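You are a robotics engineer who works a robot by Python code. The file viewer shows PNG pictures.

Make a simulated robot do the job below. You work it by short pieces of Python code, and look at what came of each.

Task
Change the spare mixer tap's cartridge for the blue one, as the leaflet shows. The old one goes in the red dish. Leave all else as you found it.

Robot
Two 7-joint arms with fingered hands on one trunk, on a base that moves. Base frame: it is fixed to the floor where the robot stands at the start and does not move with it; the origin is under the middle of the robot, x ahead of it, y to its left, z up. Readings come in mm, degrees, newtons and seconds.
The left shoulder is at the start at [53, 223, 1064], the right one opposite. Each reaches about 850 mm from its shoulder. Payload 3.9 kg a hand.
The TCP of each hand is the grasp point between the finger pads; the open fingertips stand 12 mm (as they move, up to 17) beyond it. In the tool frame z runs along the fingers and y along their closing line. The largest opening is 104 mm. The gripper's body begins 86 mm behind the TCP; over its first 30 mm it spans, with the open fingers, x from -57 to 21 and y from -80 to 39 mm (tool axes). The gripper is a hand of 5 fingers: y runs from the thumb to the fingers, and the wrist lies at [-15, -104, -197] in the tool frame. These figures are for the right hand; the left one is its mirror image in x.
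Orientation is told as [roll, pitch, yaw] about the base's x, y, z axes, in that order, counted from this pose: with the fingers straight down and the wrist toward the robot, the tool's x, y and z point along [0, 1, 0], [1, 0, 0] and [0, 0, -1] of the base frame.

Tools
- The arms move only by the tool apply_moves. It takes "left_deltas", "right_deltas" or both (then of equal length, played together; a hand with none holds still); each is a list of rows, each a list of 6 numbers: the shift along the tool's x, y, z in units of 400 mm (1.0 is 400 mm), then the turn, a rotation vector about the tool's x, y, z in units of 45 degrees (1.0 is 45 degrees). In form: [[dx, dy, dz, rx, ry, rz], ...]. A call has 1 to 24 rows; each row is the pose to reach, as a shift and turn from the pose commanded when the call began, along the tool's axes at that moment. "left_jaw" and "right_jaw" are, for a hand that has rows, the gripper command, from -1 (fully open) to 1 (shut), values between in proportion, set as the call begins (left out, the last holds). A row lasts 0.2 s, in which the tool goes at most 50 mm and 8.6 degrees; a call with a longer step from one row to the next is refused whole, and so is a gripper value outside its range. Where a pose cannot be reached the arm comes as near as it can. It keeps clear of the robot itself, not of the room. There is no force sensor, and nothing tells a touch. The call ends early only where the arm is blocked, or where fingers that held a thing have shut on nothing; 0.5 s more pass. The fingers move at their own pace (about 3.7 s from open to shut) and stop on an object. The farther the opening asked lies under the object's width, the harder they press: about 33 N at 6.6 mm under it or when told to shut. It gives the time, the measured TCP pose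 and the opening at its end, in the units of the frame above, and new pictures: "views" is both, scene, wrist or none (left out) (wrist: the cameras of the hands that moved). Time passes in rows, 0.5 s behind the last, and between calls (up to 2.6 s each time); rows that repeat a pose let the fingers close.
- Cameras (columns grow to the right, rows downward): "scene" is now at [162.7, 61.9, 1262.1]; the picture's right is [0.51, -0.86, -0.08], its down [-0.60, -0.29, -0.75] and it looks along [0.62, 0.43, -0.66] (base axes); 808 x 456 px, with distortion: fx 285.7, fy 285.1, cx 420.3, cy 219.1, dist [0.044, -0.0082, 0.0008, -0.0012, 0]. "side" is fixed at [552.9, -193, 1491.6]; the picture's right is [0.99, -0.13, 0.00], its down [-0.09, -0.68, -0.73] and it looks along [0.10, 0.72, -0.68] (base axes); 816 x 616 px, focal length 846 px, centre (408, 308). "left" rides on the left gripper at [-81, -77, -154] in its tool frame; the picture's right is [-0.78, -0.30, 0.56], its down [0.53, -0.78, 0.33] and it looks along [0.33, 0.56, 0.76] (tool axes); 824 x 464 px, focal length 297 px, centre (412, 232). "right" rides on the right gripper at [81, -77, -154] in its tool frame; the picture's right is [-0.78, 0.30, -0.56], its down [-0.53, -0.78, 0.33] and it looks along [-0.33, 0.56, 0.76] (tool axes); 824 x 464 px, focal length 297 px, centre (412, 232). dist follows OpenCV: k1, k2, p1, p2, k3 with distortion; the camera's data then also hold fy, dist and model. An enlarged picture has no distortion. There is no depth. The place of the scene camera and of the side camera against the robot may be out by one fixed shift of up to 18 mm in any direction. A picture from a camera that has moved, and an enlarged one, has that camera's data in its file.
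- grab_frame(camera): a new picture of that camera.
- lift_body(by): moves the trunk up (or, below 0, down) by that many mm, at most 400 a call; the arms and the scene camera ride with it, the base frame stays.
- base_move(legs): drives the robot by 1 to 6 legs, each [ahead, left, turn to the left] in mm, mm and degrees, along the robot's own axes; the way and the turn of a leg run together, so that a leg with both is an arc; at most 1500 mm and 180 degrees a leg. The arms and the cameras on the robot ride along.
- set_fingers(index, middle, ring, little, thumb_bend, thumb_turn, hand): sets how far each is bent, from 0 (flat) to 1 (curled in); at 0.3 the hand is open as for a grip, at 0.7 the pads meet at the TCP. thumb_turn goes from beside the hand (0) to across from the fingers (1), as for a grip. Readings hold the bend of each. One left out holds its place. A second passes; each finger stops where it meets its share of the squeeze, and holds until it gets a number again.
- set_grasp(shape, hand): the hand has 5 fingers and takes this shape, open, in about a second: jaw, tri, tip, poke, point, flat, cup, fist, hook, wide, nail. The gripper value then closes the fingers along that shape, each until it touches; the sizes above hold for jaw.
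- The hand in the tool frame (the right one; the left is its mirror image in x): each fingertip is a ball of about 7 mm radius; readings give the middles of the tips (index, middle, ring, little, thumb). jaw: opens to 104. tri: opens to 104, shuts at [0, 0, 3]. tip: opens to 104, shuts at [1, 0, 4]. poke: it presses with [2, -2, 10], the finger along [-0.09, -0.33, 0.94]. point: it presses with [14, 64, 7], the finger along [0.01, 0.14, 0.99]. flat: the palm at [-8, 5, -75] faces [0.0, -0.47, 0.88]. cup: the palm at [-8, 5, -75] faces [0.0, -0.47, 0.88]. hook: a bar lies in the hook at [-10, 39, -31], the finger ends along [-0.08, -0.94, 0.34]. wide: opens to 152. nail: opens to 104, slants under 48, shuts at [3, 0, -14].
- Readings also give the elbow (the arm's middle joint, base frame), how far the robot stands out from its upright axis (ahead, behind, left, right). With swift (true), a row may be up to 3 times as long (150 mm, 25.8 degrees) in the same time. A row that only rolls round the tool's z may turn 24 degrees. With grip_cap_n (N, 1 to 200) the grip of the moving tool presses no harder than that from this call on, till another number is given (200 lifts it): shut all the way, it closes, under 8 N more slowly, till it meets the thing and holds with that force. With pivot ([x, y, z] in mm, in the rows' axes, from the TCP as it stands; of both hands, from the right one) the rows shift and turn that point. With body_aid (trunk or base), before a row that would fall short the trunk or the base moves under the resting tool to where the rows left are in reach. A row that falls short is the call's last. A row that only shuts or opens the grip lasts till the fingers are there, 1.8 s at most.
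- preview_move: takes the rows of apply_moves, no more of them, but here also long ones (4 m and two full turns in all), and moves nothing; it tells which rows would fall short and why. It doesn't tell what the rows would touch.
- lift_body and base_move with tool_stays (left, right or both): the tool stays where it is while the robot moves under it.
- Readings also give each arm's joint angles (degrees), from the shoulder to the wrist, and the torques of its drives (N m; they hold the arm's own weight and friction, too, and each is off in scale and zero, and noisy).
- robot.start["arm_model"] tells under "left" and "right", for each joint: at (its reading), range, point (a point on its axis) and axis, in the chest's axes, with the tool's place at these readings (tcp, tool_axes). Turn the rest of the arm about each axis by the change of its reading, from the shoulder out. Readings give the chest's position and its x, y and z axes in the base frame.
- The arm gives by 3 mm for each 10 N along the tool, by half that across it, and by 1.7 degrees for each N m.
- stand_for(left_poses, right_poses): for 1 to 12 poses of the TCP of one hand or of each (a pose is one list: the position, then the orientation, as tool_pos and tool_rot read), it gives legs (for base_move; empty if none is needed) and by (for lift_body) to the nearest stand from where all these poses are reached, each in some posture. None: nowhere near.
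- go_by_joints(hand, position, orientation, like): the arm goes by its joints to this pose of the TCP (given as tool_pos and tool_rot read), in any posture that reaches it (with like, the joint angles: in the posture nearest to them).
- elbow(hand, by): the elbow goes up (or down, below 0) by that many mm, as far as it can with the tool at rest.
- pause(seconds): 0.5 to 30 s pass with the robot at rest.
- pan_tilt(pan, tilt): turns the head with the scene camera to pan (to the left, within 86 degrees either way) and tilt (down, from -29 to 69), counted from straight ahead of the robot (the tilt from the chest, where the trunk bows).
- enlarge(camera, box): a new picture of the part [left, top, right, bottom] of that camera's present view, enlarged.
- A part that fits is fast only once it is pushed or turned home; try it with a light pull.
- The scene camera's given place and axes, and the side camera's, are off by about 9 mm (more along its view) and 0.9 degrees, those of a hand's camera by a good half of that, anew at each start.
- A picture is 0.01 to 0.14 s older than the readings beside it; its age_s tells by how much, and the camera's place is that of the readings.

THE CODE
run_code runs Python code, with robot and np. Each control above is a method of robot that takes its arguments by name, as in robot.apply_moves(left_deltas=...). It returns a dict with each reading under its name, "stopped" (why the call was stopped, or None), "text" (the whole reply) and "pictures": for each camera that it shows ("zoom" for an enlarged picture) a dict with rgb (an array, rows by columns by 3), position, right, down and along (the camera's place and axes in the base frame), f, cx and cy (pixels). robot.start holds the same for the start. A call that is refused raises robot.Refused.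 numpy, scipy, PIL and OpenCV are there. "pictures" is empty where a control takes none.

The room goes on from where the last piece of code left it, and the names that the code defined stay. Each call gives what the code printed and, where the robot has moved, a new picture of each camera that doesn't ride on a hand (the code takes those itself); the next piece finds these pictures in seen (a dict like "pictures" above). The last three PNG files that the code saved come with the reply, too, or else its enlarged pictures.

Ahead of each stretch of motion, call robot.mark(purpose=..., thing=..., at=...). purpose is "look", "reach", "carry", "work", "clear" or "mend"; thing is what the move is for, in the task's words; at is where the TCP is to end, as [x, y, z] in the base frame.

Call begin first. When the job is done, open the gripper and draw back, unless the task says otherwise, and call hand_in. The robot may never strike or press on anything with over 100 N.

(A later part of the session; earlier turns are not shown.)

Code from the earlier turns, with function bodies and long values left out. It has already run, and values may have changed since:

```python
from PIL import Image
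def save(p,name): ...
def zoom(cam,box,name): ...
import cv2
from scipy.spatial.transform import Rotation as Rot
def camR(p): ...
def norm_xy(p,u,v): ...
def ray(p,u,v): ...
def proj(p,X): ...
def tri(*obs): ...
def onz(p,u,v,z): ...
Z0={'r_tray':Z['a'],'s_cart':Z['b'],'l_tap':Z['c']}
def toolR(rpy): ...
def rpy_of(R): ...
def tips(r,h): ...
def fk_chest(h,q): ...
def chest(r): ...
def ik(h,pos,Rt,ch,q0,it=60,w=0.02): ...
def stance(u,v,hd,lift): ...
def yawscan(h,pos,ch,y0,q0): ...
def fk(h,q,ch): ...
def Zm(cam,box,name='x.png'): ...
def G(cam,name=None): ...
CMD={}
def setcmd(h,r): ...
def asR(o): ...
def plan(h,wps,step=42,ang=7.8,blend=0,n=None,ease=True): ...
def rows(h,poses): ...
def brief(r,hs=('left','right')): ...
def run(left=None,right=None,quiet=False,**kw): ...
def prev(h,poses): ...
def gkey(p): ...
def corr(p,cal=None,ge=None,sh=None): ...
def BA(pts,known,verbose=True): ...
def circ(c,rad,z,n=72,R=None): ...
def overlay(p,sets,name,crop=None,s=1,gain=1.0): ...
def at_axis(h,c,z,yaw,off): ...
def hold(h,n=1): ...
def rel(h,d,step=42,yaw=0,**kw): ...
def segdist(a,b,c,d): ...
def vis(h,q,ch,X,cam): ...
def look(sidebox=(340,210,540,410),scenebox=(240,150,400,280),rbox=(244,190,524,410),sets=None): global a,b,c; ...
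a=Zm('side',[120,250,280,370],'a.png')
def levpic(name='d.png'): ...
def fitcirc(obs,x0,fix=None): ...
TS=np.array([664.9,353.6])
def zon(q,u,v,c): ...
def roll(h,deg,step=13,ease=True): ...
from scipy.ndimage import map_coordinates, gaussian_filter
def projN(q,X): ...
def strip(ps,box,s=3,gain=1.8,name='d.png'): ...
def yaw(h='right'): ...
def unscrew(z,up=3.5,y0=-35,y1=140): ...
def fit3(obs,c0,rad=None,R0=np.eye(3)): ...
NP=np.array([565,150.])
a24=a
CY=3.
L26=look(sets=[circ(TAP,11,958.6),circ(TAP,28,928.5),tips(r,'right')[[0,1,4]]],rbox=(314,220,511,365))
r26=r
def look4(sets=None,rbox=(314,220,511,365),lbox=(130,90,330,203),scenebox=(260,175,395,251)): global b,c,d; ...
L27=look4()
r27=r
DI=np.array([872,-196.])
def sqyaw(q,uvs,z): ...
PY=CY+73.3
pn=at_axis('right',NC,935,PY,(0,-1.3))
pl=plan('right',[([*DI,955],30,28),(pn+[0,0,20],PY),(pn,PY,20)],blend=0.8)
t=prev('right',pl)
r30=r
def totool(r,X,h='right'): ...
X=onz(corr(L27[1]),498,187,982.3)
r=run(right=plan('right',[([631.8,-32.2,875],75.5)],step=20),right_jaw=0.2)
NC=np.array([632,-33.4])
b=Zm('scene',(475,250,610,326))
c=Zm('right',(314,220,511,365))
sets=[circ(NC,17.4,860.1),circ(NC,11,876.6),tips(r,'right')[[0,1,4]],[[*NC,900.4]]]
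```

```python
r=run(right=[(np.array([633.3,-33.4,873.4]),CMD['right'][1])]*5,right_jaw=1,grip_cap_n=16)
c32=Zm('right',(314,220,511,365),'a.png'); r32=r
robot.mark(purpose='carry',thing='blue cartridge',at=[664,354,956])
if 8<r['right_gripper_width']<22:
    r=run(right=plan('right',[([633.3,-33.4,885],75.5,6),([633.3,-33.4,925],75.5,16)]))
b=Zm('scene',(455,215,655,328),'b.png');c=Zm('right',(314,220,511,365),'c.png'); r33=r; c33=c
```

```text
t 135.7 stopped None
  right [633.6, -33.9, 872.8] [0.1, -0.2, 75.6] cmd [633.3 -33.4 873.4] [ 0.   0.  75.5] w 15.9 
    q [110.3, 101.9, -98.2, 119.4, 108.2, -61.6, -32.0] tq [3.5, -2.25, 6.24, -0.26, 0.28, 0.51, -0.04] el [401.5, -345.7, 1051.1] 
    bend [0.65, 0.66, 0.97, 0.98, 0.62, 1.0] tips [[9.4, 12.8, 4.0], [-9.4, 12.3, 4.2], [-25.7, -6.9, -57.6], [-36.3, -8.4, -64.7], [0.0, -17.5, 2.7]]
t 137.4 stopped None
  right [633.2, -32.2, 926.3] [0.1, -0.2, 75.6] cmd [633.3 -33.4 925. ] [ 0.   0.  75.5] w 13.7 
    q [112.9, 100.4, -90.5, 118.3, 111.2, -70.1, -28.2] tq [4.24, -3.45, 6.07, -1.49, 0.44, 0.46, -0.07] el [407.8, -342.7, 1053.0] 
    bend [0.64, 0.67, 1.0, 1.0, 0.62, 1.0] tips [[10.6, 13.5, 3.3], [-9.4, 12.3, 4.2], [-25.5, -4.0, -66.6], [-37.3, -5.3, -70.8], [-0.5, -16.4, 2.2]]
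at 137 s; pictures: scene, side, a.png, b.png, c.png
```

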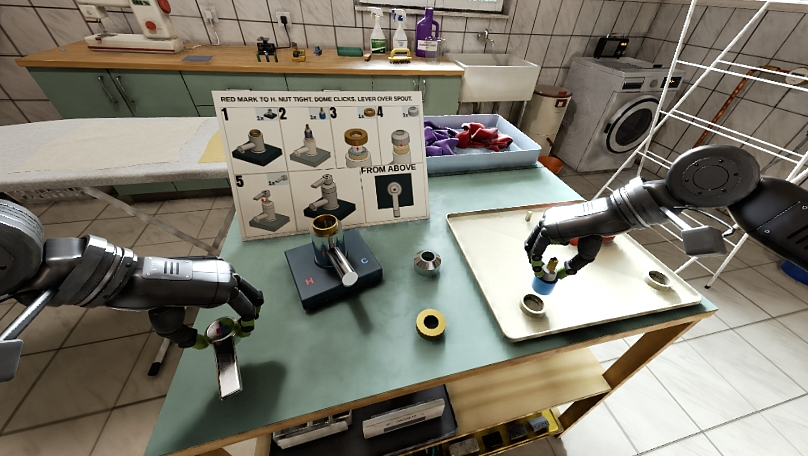

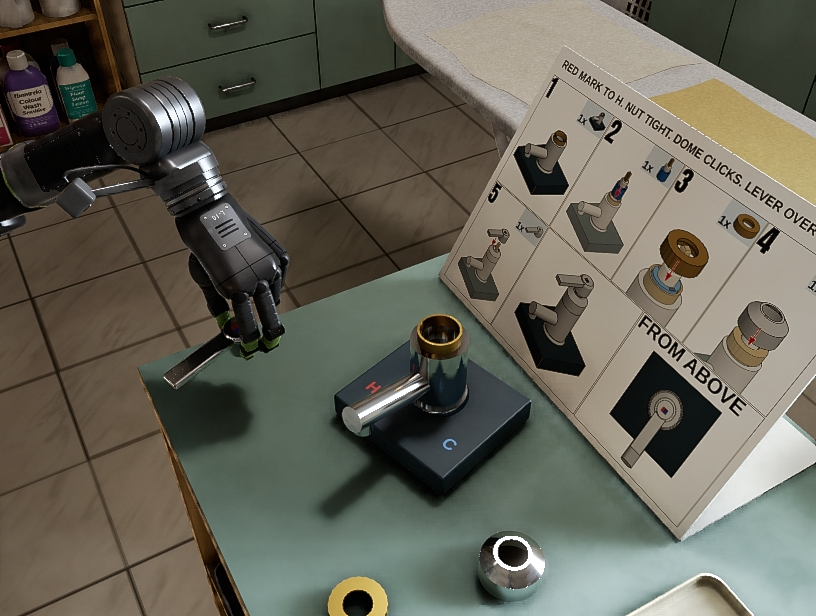

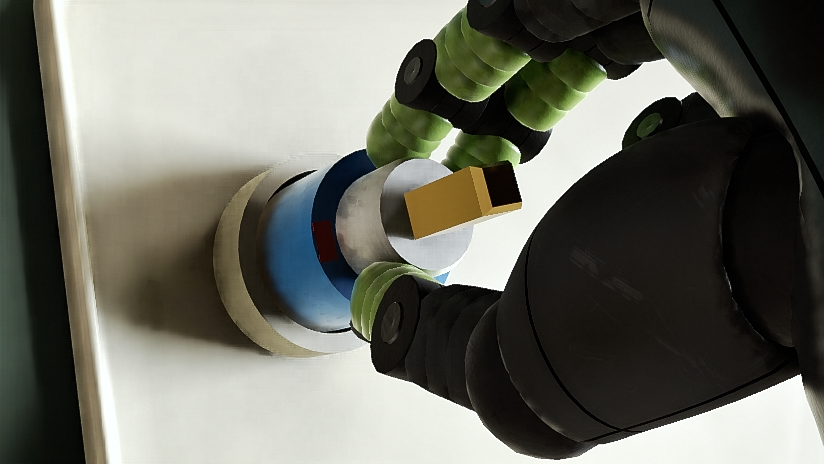

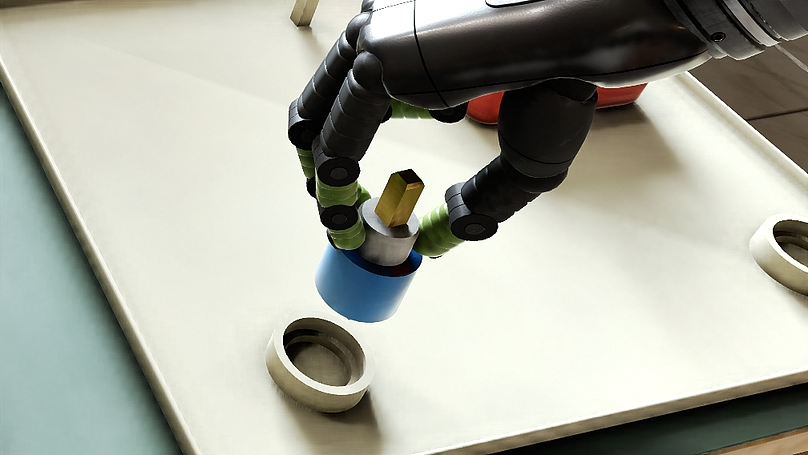

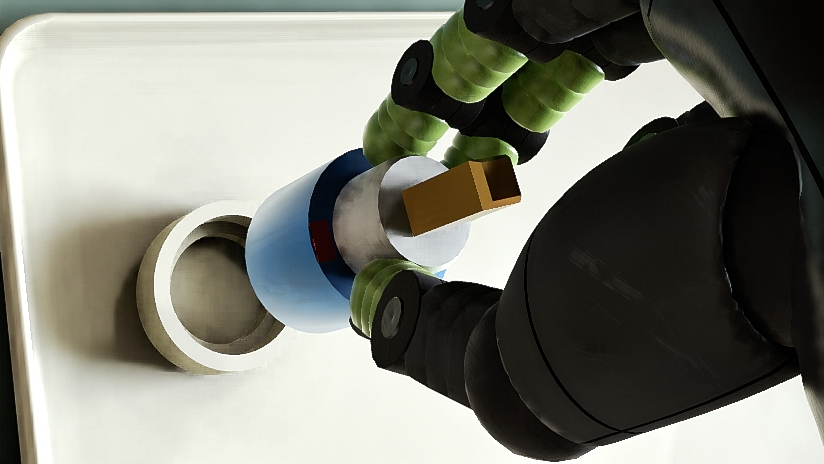

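```python
pl=plan('right',[([645,120,1005],45),([664.8,353.4,1018],CY),([664.8,353.4,1000],CY,12)],blend=0.7)
t=prev('right',pl)
if t.startswith('every'): r=run(right=pl)
r34=r; L34=look4(lbox=(100,70,300,203),scenebox=(260,168,395,244))
```

```text
13 every row is in reach
right fingertips at the last pose, as now bent (base frame): [[677.0, 364.0, 996.0], [677.0, 345.0, 996.0], [662.0, 328.0, 1066.0], [661.0, 316.0, 1071.0], [648.0, 353.0, 998.0]]
t 141.1 stopped None
  right [664.7, 352.5, 1000.0] [0.1, 0.1, 3.2] cmd [ 664.8  353.4 1000. ] [0. 0. 3.] w 13.2 
    q [119.9, 19.0, -96.1, 86.8, 73.2, -94.0, 92.1] tq [16.02, 1.06, 5.72, -2.54, -0.87, -0.18, -0.05] el [576.2, 28.8, 1177.9] 
    bend [0.65, 0.67, 1.0, 1.0, 0.62, 1.0] tips [[7.9, 12.9, 4.3], [-10.1, 10.9, 3.5], [-25.5, -4.0, -66.6], [-37.3, -5.3, -70.8], [1.1, -17.7, 3.1]]
at 141 s; pictures: scene, side, b.png, c.png, d.png
```

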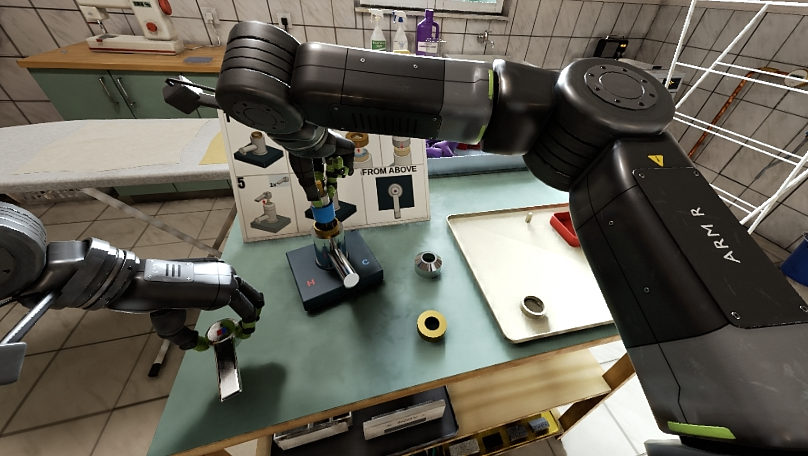

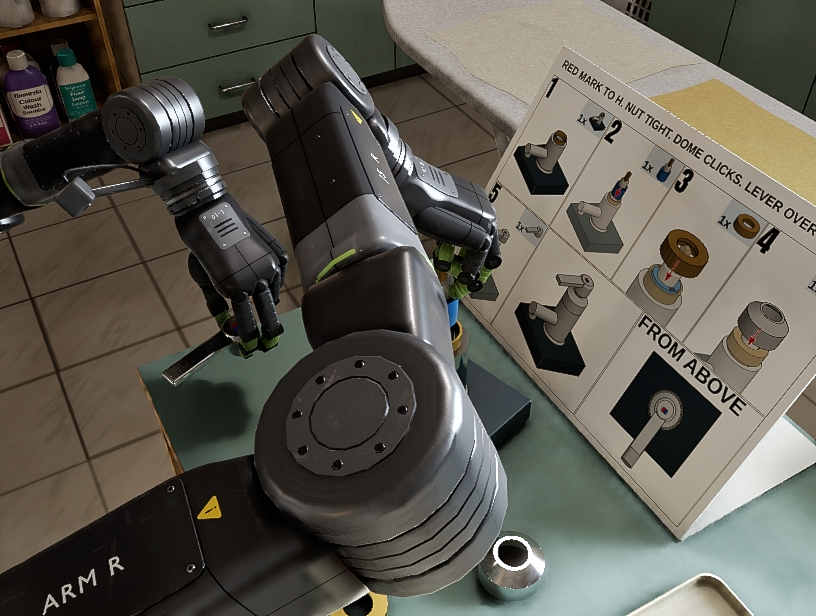

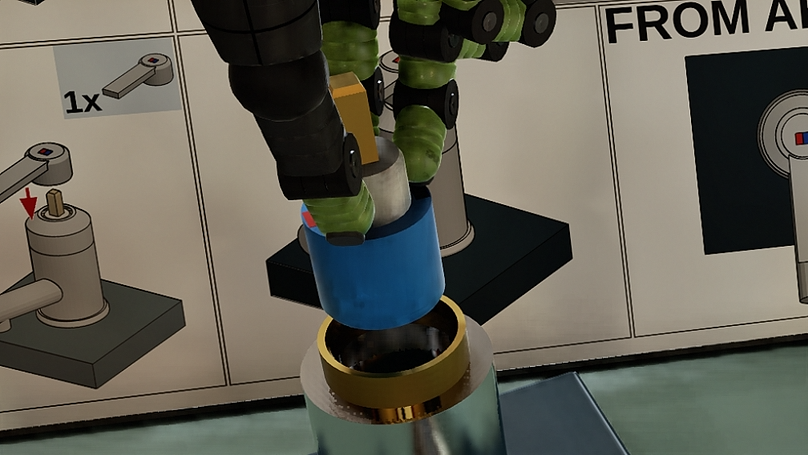

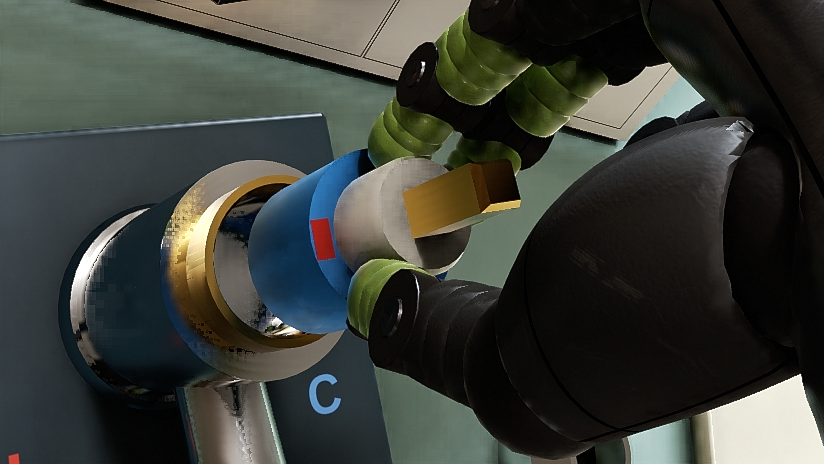

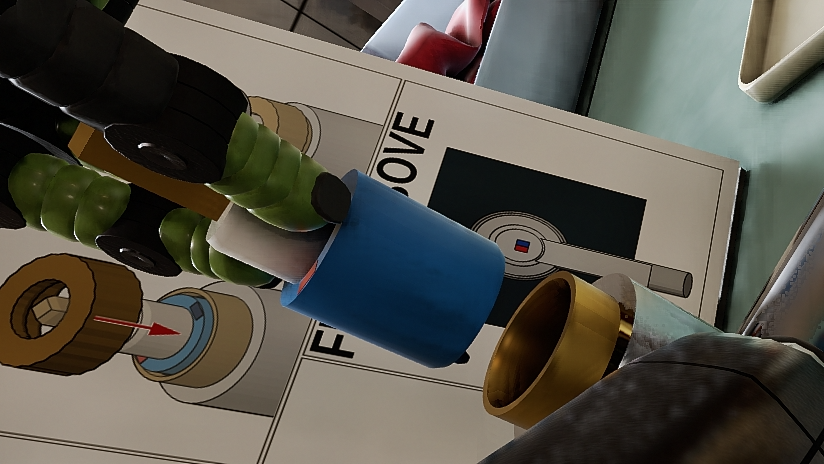

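```python
from scipy.optimize import minimize
def grads(p,s=1.0):
    im=np.sqrt(np.asarray(p['rgb']).astype(float)/255)
    return [(gaussian_filter(im[...,k],s,order=(0,1)),gaussian_filter(im[...,k],s,order=(1,0))) for k in range(3)]
def escore(g,uv,uv2,cap=0.05):
    t=uv2-uv; t/=np.linalg.norm(t,axis=1,keepdims=True)+1e-9; co=[uv[:,1],uv[:,0]]; tot=0
    for gx,gy in g: tot=tot+(map_coordinates(gx,co,order=1)*t[:,1]-map_coordinates(gy,co,order=1)*t[:,0])**2
    return np.tanh(np.sqrt(tot)/cap)
def cedge(rad,z,n=90,a0=0,a1=360):
    a=np.radians(np.linspace(a0,a1,n,endpoint=False)); X=np.stack([rad*np.cos(a),rad*np.sin(a),np.full(n,z,float)],1)
    return X,X+0.1*np.stack([-np.sin(a),np.cos(a),0*a],1)
def ledge(A,B,n=20):
    A=np.array(A,float);B=np.array(B,float); X=A+(B-A)*np.linspace(.05,.95,n)[:,None]; return X,X+0.1*(B-A)/np.linalg.norm(B-A)
def cat(es): return np.vstack([e[0] for e in es]),np.vstack([e[1] for e in es])
def sil(cl,rad,z0,z1,n=25):
    az=np.arctan2(cl[1],cl[0]); h=np.arccos(rad/np.hypot(*cl[:2]))
    return [ledge([rad*np.cos(az+s*h),rad*np.sin(az+s*h),z0],[rad*np.cos(az+s*h),rad*np.sin(az+s*h),z1],n) for s in(1,-1)]
def front(cl,rad,z,n=40,w=80):
    az=np.degrees(np.arctan2(cl[1],cl[0])); return cedge(rad,z,n,az-w,az+w)
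T0=np.array([664.85,353.6,0])
def m_tube(cl): return cat([cedge(21.2,940.2),cedge(18.9,940.2),front(cl,27.95,928.3,60,110)]+sil(cl,27.95,890,928))
def register(p,model=m_tube,rng=14):
    q=corr(p); g=grads(p); X,X2=model(q['position']-T0); uv,uv2=projN(q,X+T0),projN(q,X2+T0)
    best=max(((escore(g,uv+[i,j],uv2+[i,j]).mean(),i,j) for i in range(-rng,rng+1) for j in range(-rng,rng+1)))
    s=minimize(lambda v:-escore(g,uv+v,uv2+v).mean(),best[1:],method='Nelder-Mead',options={'initial_simplex':np.array(best[1:])+np.array([[0,0],[.5,0],[0,.5]])})
    q['cx']+=s.x[0];q['cy']+=s.x[1]; print('reg',p['cam'],s.x.round(1),round(-s.fun,2)); return q
def poseR(v): return Rot.from_rotvec(np.radians([v[3],v[4],0])).as_matrix()@Rot.from_euler('z',v[5],degrees=True).as_matrix()
def fitpose(qs,model,v0,free=range(6),sigs=(5,2.5,1.0),w=None):
    v=np.array(v0,float); free=list(free)
    for sg in sigs:
        gs=[grads(q,sg) for q in qs]
        def f(x):
            u=v.copy();u[free]=x;Rm=poseR(u);s=0
            for q,g in zip(qs,gs):
                X,X2=model(Rm.T@(q['position']-u[:3]),q['cam']); s+=escore(g,projN(q,X@Rm.T+u[:3]),projN(q,X2@Rm.T+u[:3]),0.06/sg).sum()
            return -s
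        s=minimize(f,v[free],method='Nelder-Mead',options={'initial_simplex':v[free]+np.vstack([np.zeros(len(free)),np.eye(len(free))*0.3*sg]),'xatol':.01,'fatol':.01,'maxfev':900}); v[free]=s.x
    print('pose',v.round(2),round(-s.fun,1)); return v
def draw(q,sets,name,crop=None,s=2,gain=1.4):
    im=(255*(np.asarray(q['rgb'])/255.)**(1/gain)).astype(np.uint8); x0=y0=0
    if crop is None:
        uv=projN(q,np.vstack(sets)); lo=np.maximum(uv.min(0)-20,0).astype(int); hi=(uv.max(0)+20).astype(int); crop=(*lo,*hi)
    x0,y0,x1,y1=crop; im=cv2.resize(im[y0:y1,x0:x1],None,fx=s,fy=s,interpolation=cv2.INTER_CUBIC)
    for i,X in enumerate(sets):
        for u,v in (projN(q,X)-[x0,y0]+.5)*s-.5: cv2.circle(im,(int(round(u)),int(round(v))),1,[(255,0,0),(0,255,0),(255,255,0)][i%3],-1)
    Image.fromarray(im).save(name)
def m_cart(cl,cam):
    # origin: middle of the shoulder; +x to the tap's back, +y the red mark
    es=sil(cl,17.5,-30,0,30)+[front(cl,17.5,0),front(cl,17.5,-30.5) if cam!='left' else front(cl,16,-32,30,60)]
    if cam=='right':
        es+=[cedge(11.05,16.4,50),front(cl,12,0,20,60)]
        h=3.4; cs=[(h,h),(-h,h),(-h,-h),(h,-h)]; es+=[ledge([*cs[i],40.1],[*cs[(i+1)%4],40.1],8) for i in range(4)]
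        es+=[ledge([sx*4.6,4.6,16.4],[sx*4.6,4.6,38],20) for sx in(1,-1)]+[ledge([4.6,4.6,16.4],[-4.6,4.6,16.4],12),ledge([4.6,4.6,38],[-4.6,4.6,38],12)]
    if cam=='left': es+=sil(cl,12,2,14,10)+[front(cl,11.05,16.4,15)]
    return cat(es)
def showfit(qs,model,v,tap=m_tube):
    Rm=poseR(v)
    for q,n in zip(qs,'abc'): draw(q,[model(Rm.T@(q['position']-v[:3]),q['cam'])[0]@Rm.T+v[:3],tap(q['position']-T0)[0]+T0],n+'.png')
qs=[register(p) for p in L34]
v=fitpose(qs,m_cart,[663,353,987,0,0,38]); showfit(qs,m_cart,v)
```

```text
reg scene [ 0.6 -1.8] 0.72
reg right [-0.3  3.4] 0.73
reg left [0.5 4.1] 0.76
pose [ 6.6338e+02  3.5361e+02  9.8758e+02 -9.6000e-01  1.0200e+00  4.0010e+01] 476.4
at 141 s; pictures: a.png, b.png, c.png
```

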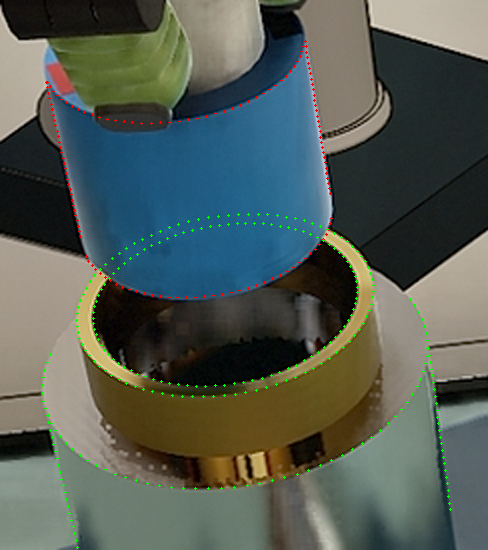

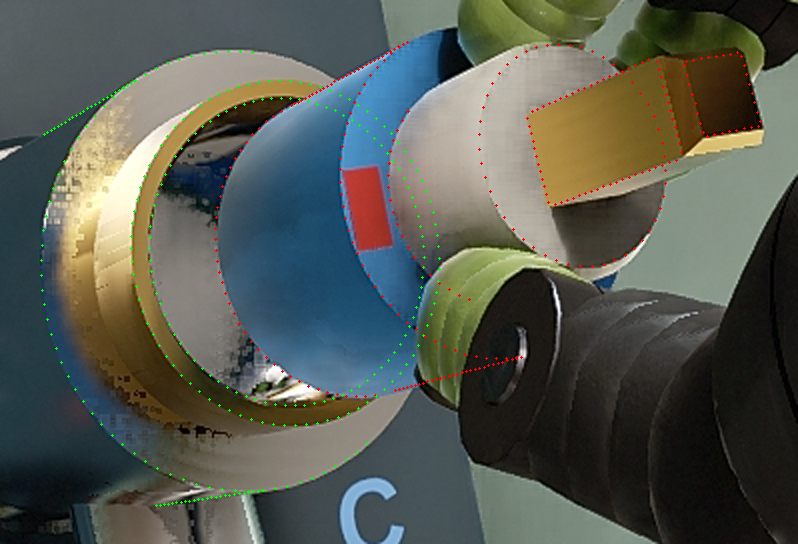

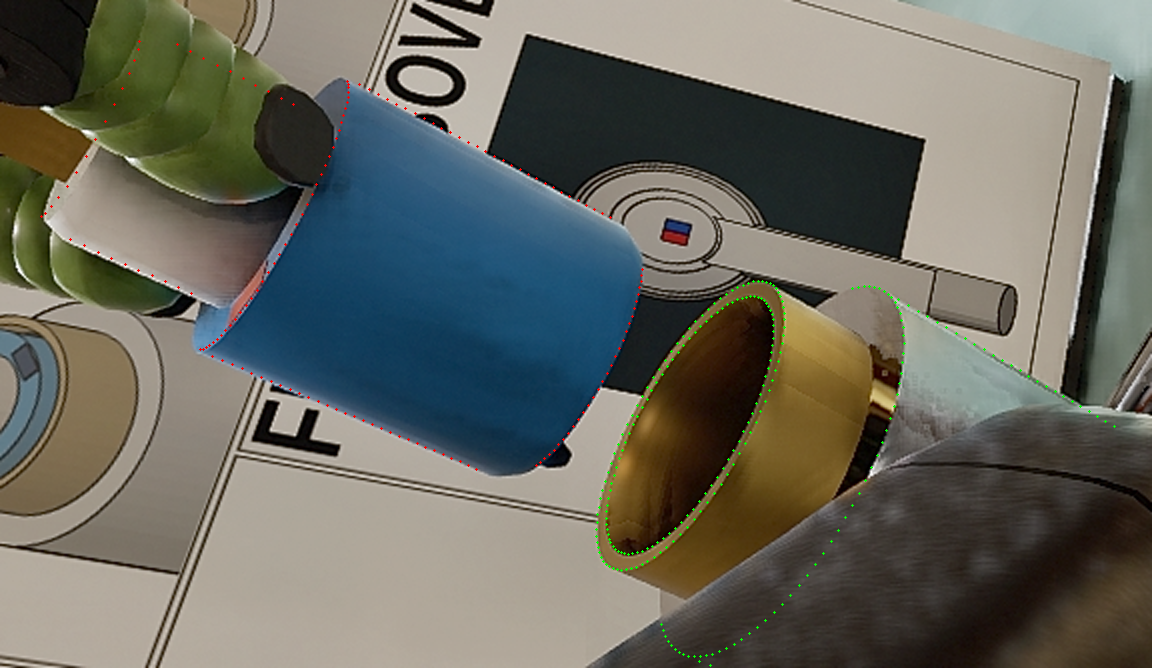

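```python
np.set_printoptions(suppress=True)
def target(h,v,pos,yw):
    D=Rot.from_euler('z',yw,degrees=True).as_matrix()@poseR(v).T; p,R=CMD[h]
    return np.array(pos)+D@(p-v[:3]),D@R
p1,R1=target('right',v,[664.85,353.6,981],38.4); print(p1,rpy_of(R1))
r=run(right=plan('right',[(p1,R1,4),(p1-[0,0,32],R1,6)]))
r35=r; L35=look4(lbox=(130,90,330,203))
qs=[register(p) for p in L35]
def m_cart_in(cl,cam):
    X,X2=m_cart(cl,cam); k=X[:,2]>-6; return X[k],X2[k]
v=fitpose(qs,m_cart_in,[664.85,353.6,949,0,0,38.4]); showfit(qs,m_cart_in,v)
```

```text
[666.04034163 353.15081893 993.4350321 ] [ 0.90679983 -1.06853079  1.37775533]
t 143.2 stopped None
  right [665.7, 353.2, 961.5] [0.8, -1.0, 1.5] cmd [666.  353.2 961.4] [ 0.9 -1.1  1.4] w 13.1 
    q [116.3, 19.4, -97.9, 89.9, 69.0, -92.7, 97.7] tq [16.19, 1.14, 5.81, -2.31, -0.89, -0.23, -0.06] el [585.1, 29.6, 1160.9] 
    bend [0.65, 0.66, 1.0, 1.0, 0.62, 1.0] tips [[9.2, 13.4, 4.4], [-9.0, 12.0, 3.6], [-25.5, -4.0, -66.6], [-37.3, -5.3, -70.8], [-0.2, -17.9, 2.7]]
reg scene [ 0.5 -1.3] 0.75
reg right [-9.   3.7] 0.68
reg left [1.1 5.7] 0.62
pose [665.01 353.3  948.54   0.31   0.23  39.09] 257.6
at 143 s; pictures: scene, side, a.png, b.png, c.png
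```

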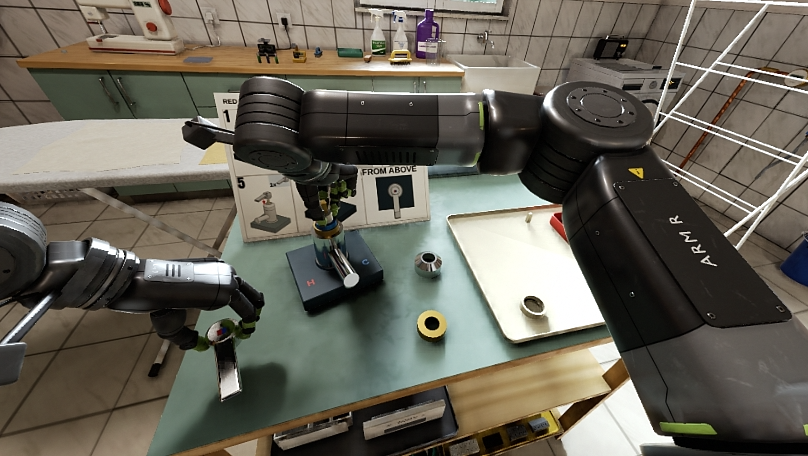

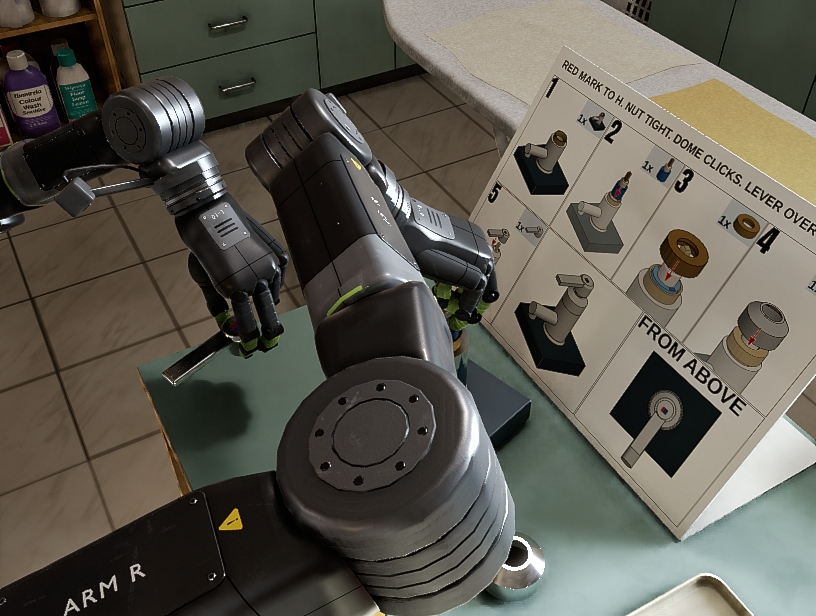

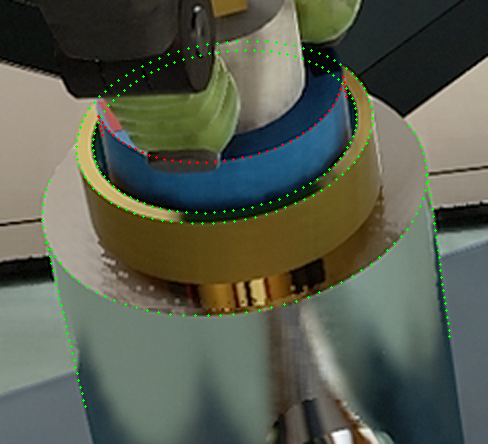

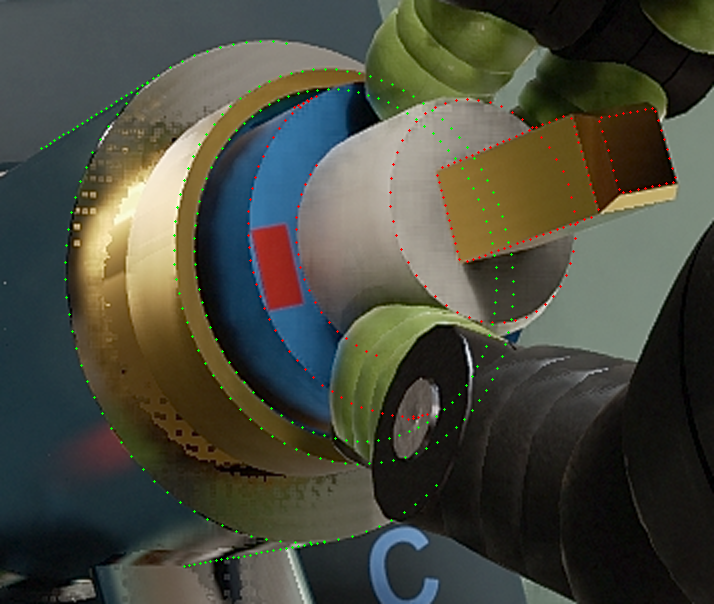

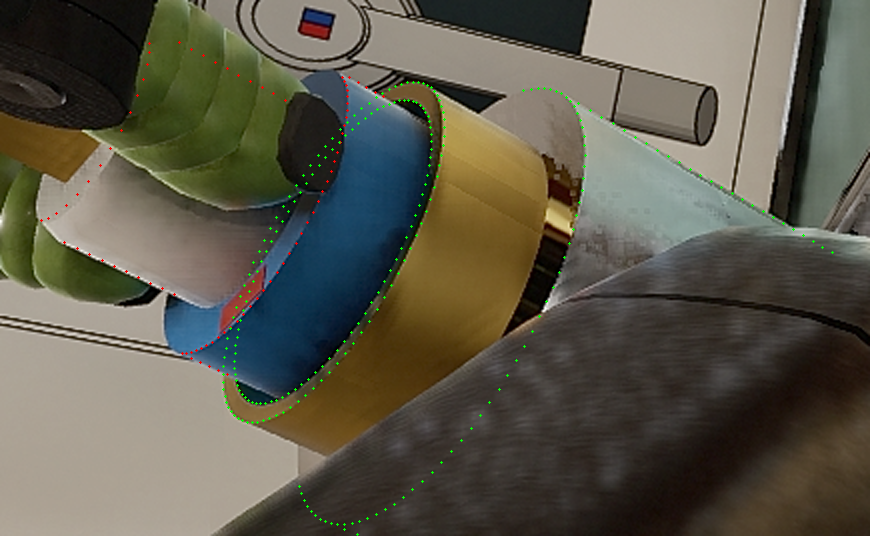

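```python
robot.mark(purpose='work',thing='blue cartridge',at=[666,353,954])
r=run(right=rel('right',[-0.1,0.2,-8.8],step=2.5,yaw=-0.6))
r36=r; L36=look4(lbox=(130,90,330,203))
qs=[register(p) for p in L36]
def m_cart_in(cl,cam):
    X,X2=m_cart(cl,cam); k=X[:,2]>-1; return X[k],X2[k]
v=fitpose(qs,m_cart_in,[664.85,353.6,942.5,0,0,38.4],sigs=(2.5,1)); showfit(qs,m_cart_in,v)
```

```text
t 144.3 stopped None
  right [665.9, 353.4, 954.5] [0.9, -1.1, 0.9] cmd [665.9 353.4 952.6] [ 0.9 -1.1  0.8] w 12.8 
    q [115.6, 19.3, -98.2, 89.9, 68.4, -92.7, 98.5] tq [14.05, 0.63, 4.68, -2.21, -0.55, -0.3, -0.07] el [584.7, 31.4, 1158.2] 
    bend [0.65, 0.66, 1.0, 1.0, 0.62, 1.0] tips [[9.2, 13.4, 4.4], [-7.0, 12.2, 4.3], [-25.5, -4.0, -66.6], [-37.3, -5.3, -70.8], [-0.2, -17.9, 2.7]]
reg scene [ 0.4 -1.2] 0.75
reg right [-9.  -0.8] 0.68
reg left [0.8 5.2] 0.61
pose [665.49 353.76 942.33   0.18   0.04  38.95] 231.1
at 144 s; pictures: scene, side, a.png, b.png, c.png
```

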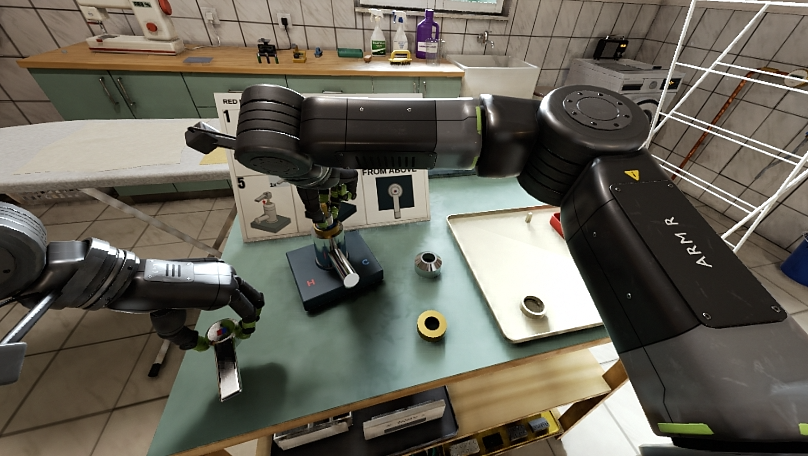

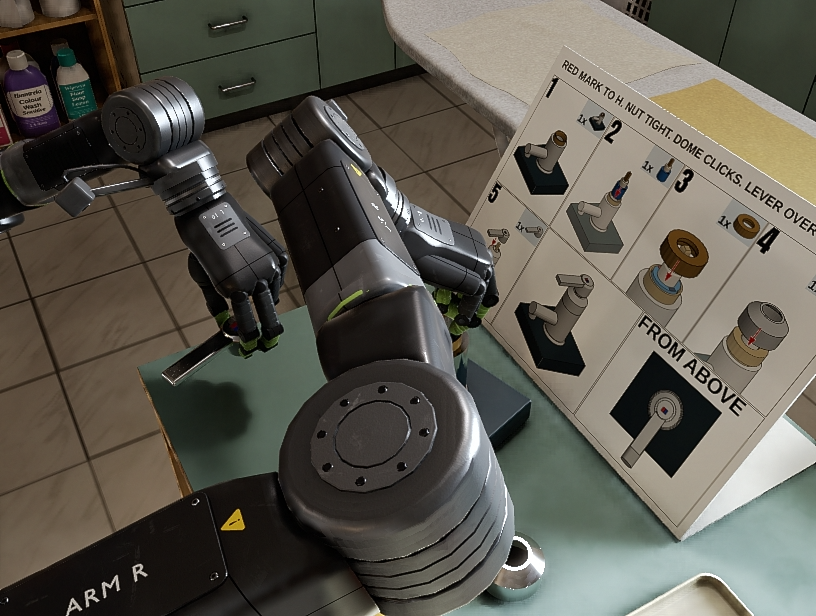

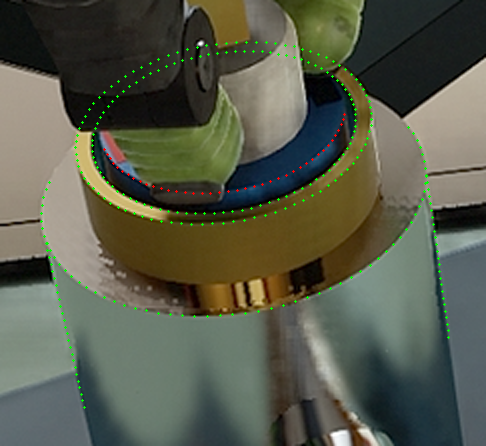

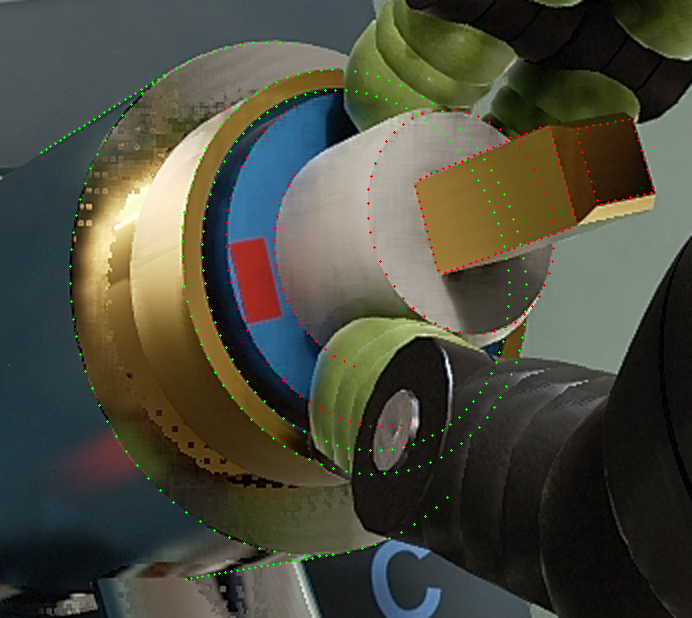

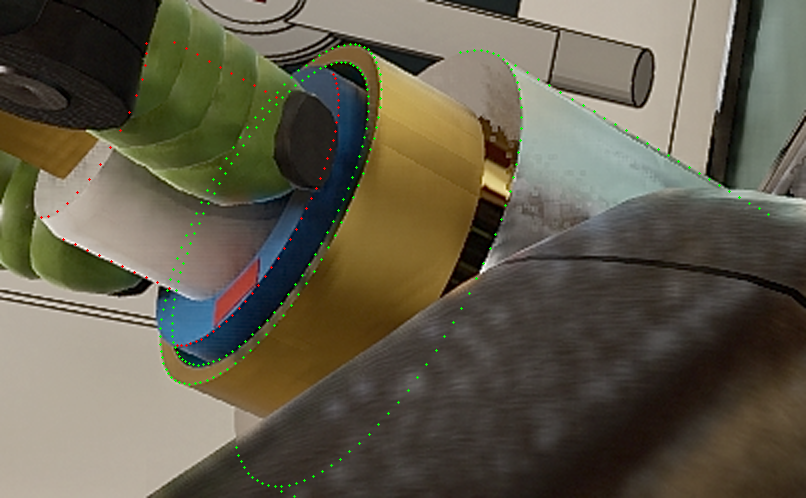

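```python
robot.mark(purpose='clear',thing='blue cartridge',at=[665,353,1015])
r=run(right=hold('right'),right_jaw=0.1,quiet=True)
robot.mark(purpose='reach',thing='nut',at=[565,150,834])
pl=plan('right',[([665,353.4,1018],CY,25),([600,220,990],70),([*NP,875],128),([*NP,834],128,18)],blend=0.8)
t=prev('right',pl)
if t.startswith('every'): r=run(right=pl,right_jaw=-0.3)
r37=r
L37=look(sidebox=(372,270,508,372),scenebox=(365,270,500,346),rbox=(314,220,511,365))
strip([a24,a],(220,120,600,560),1.8,1.3,'a.png')
```

```text
22 every row is in reach
right fingertips at the last pose, as now bent (base frame): [[539.0, 168.0, 830.0], [552.0, 180.0, 830.0], [589.0, 160.0, 890.0], [598.0, 166.0, 896.0], [584.0, 126.0, 831.0]]
t 151.5 stopped None
  right [565.8, 150.6, 833.7] [0.0, 0.1, 128.1] cmd [565. 150. 834.] [  0.   0. 128.] w 67.1 
    q [91.1, 64.8, -87.0, 113.0, 115.9, -65.2, -57.1] tq [10.29, 0.97, 6.0, -0.28, 0.54, 0.28, -0.04] el [562.7, -213.2, 1045.6] 
    bend [0.44, 0.44, 0.95, 0.96, 0.45, 1.0] tips [[9.0, 40.6, 3.9], [-7.8, 40.8, 3.3], [-25.3, -6.8, -55.4], [-36.3, -8.0, -62.5], [0.3, -41.8, 2.6]]
at 151 s; pictures: scene, side, b.png, c.png, a.png
```

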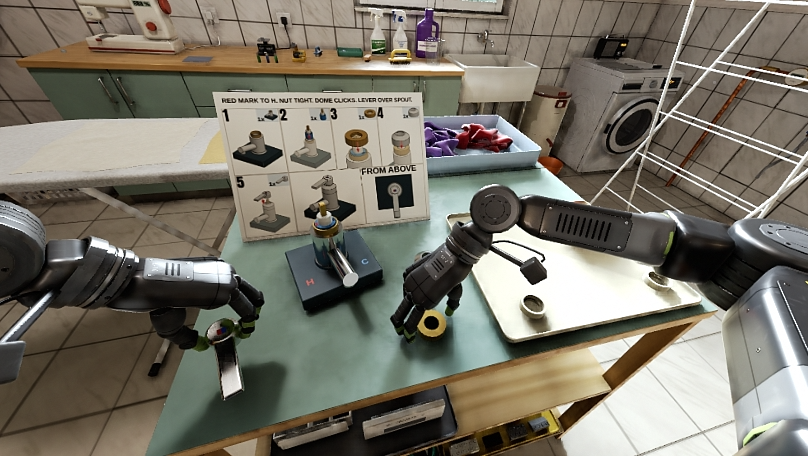

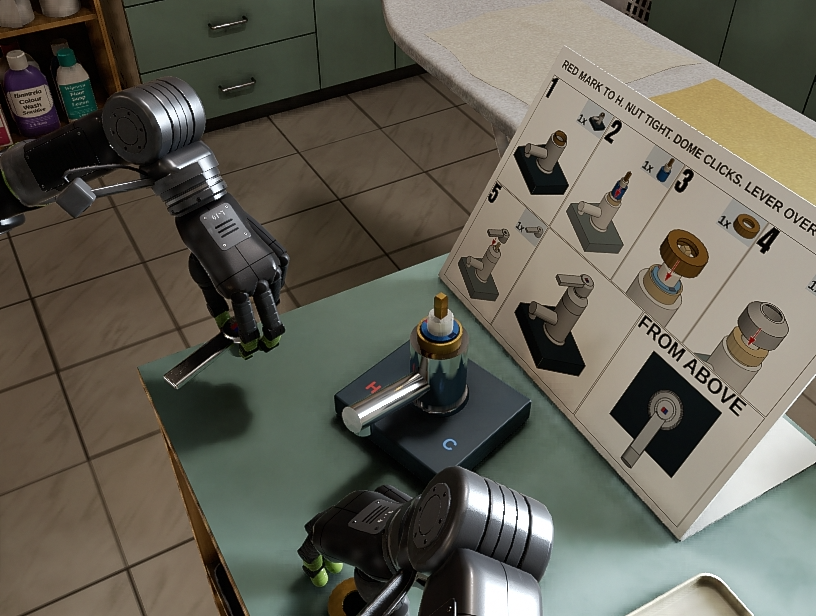

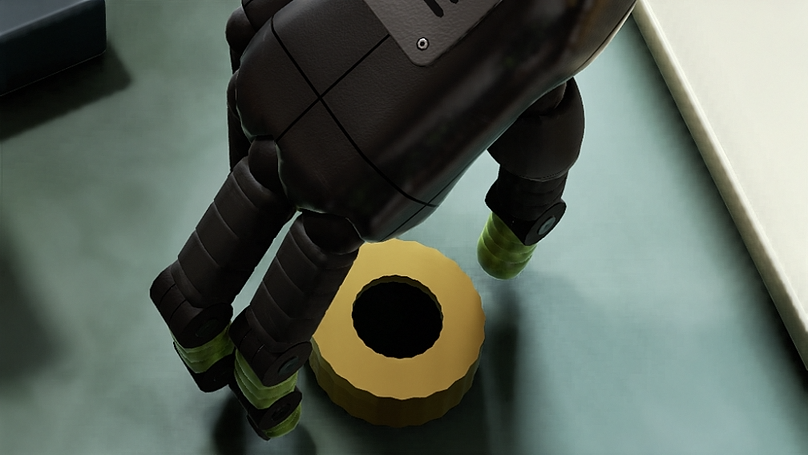

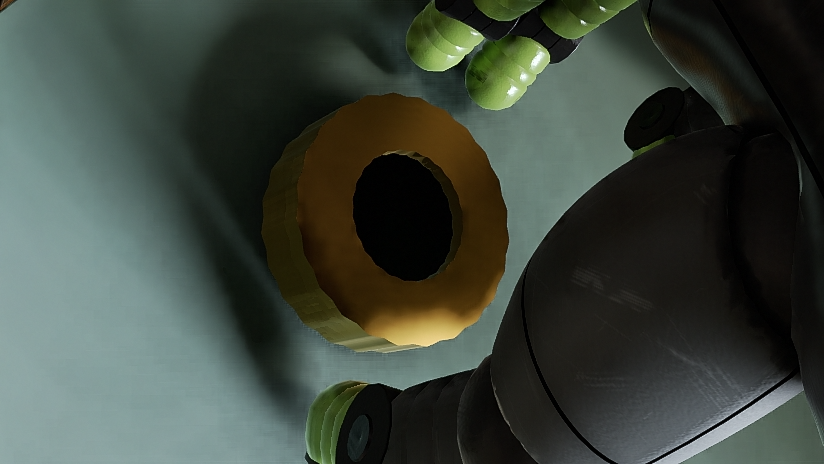

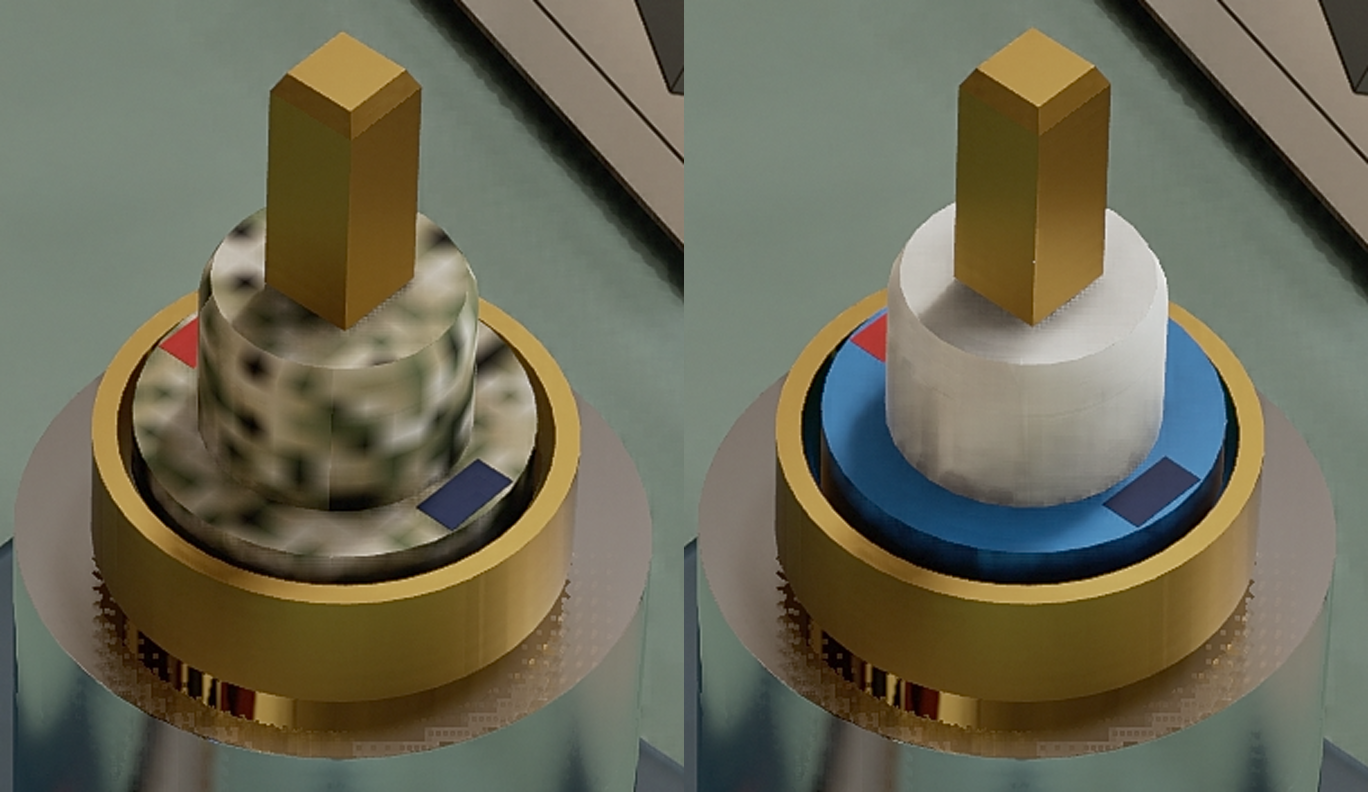

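```python
a37=a
r=run(right=[(np.array([564.4,148.5,834]),CMD['right'][1])]*5,right_jaw=1,grip_cap_n=16)
robot.mark(purpose='carry',thing='nut',at=[664,354,951])
if 33<r['right_gripper_width']<46:
    pl=plan('right',[([564.4,148.5,880],128,25),([610,220,1012],128),([664.2,354.5,1024],128),([664.2,354.5,981],128,12)],blend=0.8)
    t=prev('right',pl)
    if t.startswith('every'): r=run(right=pl)
def m_nut(cl,cam):
    es=[cedge(12.95,0,60),cedge(25,0,90)] if cl[2]>8 else [front(cl,25,0)]
    return cat(es+sil(cl,25.1,-15,0,12)+[front(cl,25,-15.1)])
def m_body(cl): return cat([front(cl,27.95,928.3,80,120)]+sil(cl,27.95,890,928))
def m_tube2(cl): return cat([front(cl,21.2,940.2,50,100),front(cl,27.95,928.3,80,120)]+sil(cl,27.95,890,928)+sil(cl,21.2,929,940,8))
r38=r; L38=look4(); a=Zm('side',(372,255,508,357))
qs=[corr(a)]+[register(p,m_tube2) for p in (L38[1],L38[2],L38[0])]
v=fitpose(qs,m_nut,[664.5,353,981.5,0,0,0],free=range(5)); showfit(qs,m_nut,v,m_tube2)
```

```text
t 152.9 stopped None
  right [565.9, 149.9, 834.1] [0.0, 0.1, 128.1] cmd [564.4 148.5 834. ] [  0.   0. 128.] w 42.9 
    q [91.0, 65.1, -87.0, 113.3, 115.9, -65.2, -57.1] tq [10.31, 1.39, 5.95, -0.14, 0.64, 0.33, -0.12] el [558.7, -219.2, 1044.3] 
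    bend [0.53, 0.55, 0.96, 0.97, 0.53, 1.0] tips [[7.5, 29.3, 3.8], [-9.1, 27.1, 4.2], [-24.9, -6.9, -57.3], [-36.4, -7.2, -64.3], [0.1, -29.7, 2.5]]
14 every row is in reach
right fingertips at the last pose, as now bent (base frame): [[640.0, 373.0, 977.0], [655.0, 382.0, 977.0], [688.0, 365.0, 1038.0], [697.0, 371.0, 1045.0], [683.0, 331.0, 978.0]]
t 156.9 stopped None
  right [663.6, 354.3, 981.7] [0.0, 0.2, 128.1] cmd [664.2 354.5 981. ] [  0.   0. 128.] w 39.8 
    q [106.5, 22.2, -81.6, 57.4, 122.2, -85.0, -59.7] tq [17.71, 0.49, 5.69, -0.6, 0.75, 0.24, -0.08] el [599.7, 21.5, 1108.1] 
    bend [0.53, 0.55, 1.0, 1.0, 0.55, 1.0] tips [[9.2, 28.4, 3.3], [-8.3, 25.5, 4.4], [-24.9, -3.7, -66.0], [-37.2, -5.6, -71.5], [0.0, -29.2, 2.9]]
reg right [ 6.  -6.5] 0.73
reg left [1.1 4.8] 0.6
reg scene [ 0.4 -1.4] 0.8
pose [662.14 351.06 981.52  -0.7    0.1    0.  ] 612.1
at 157 s; pictures: scene, side, a.png, b.png, c.png
```

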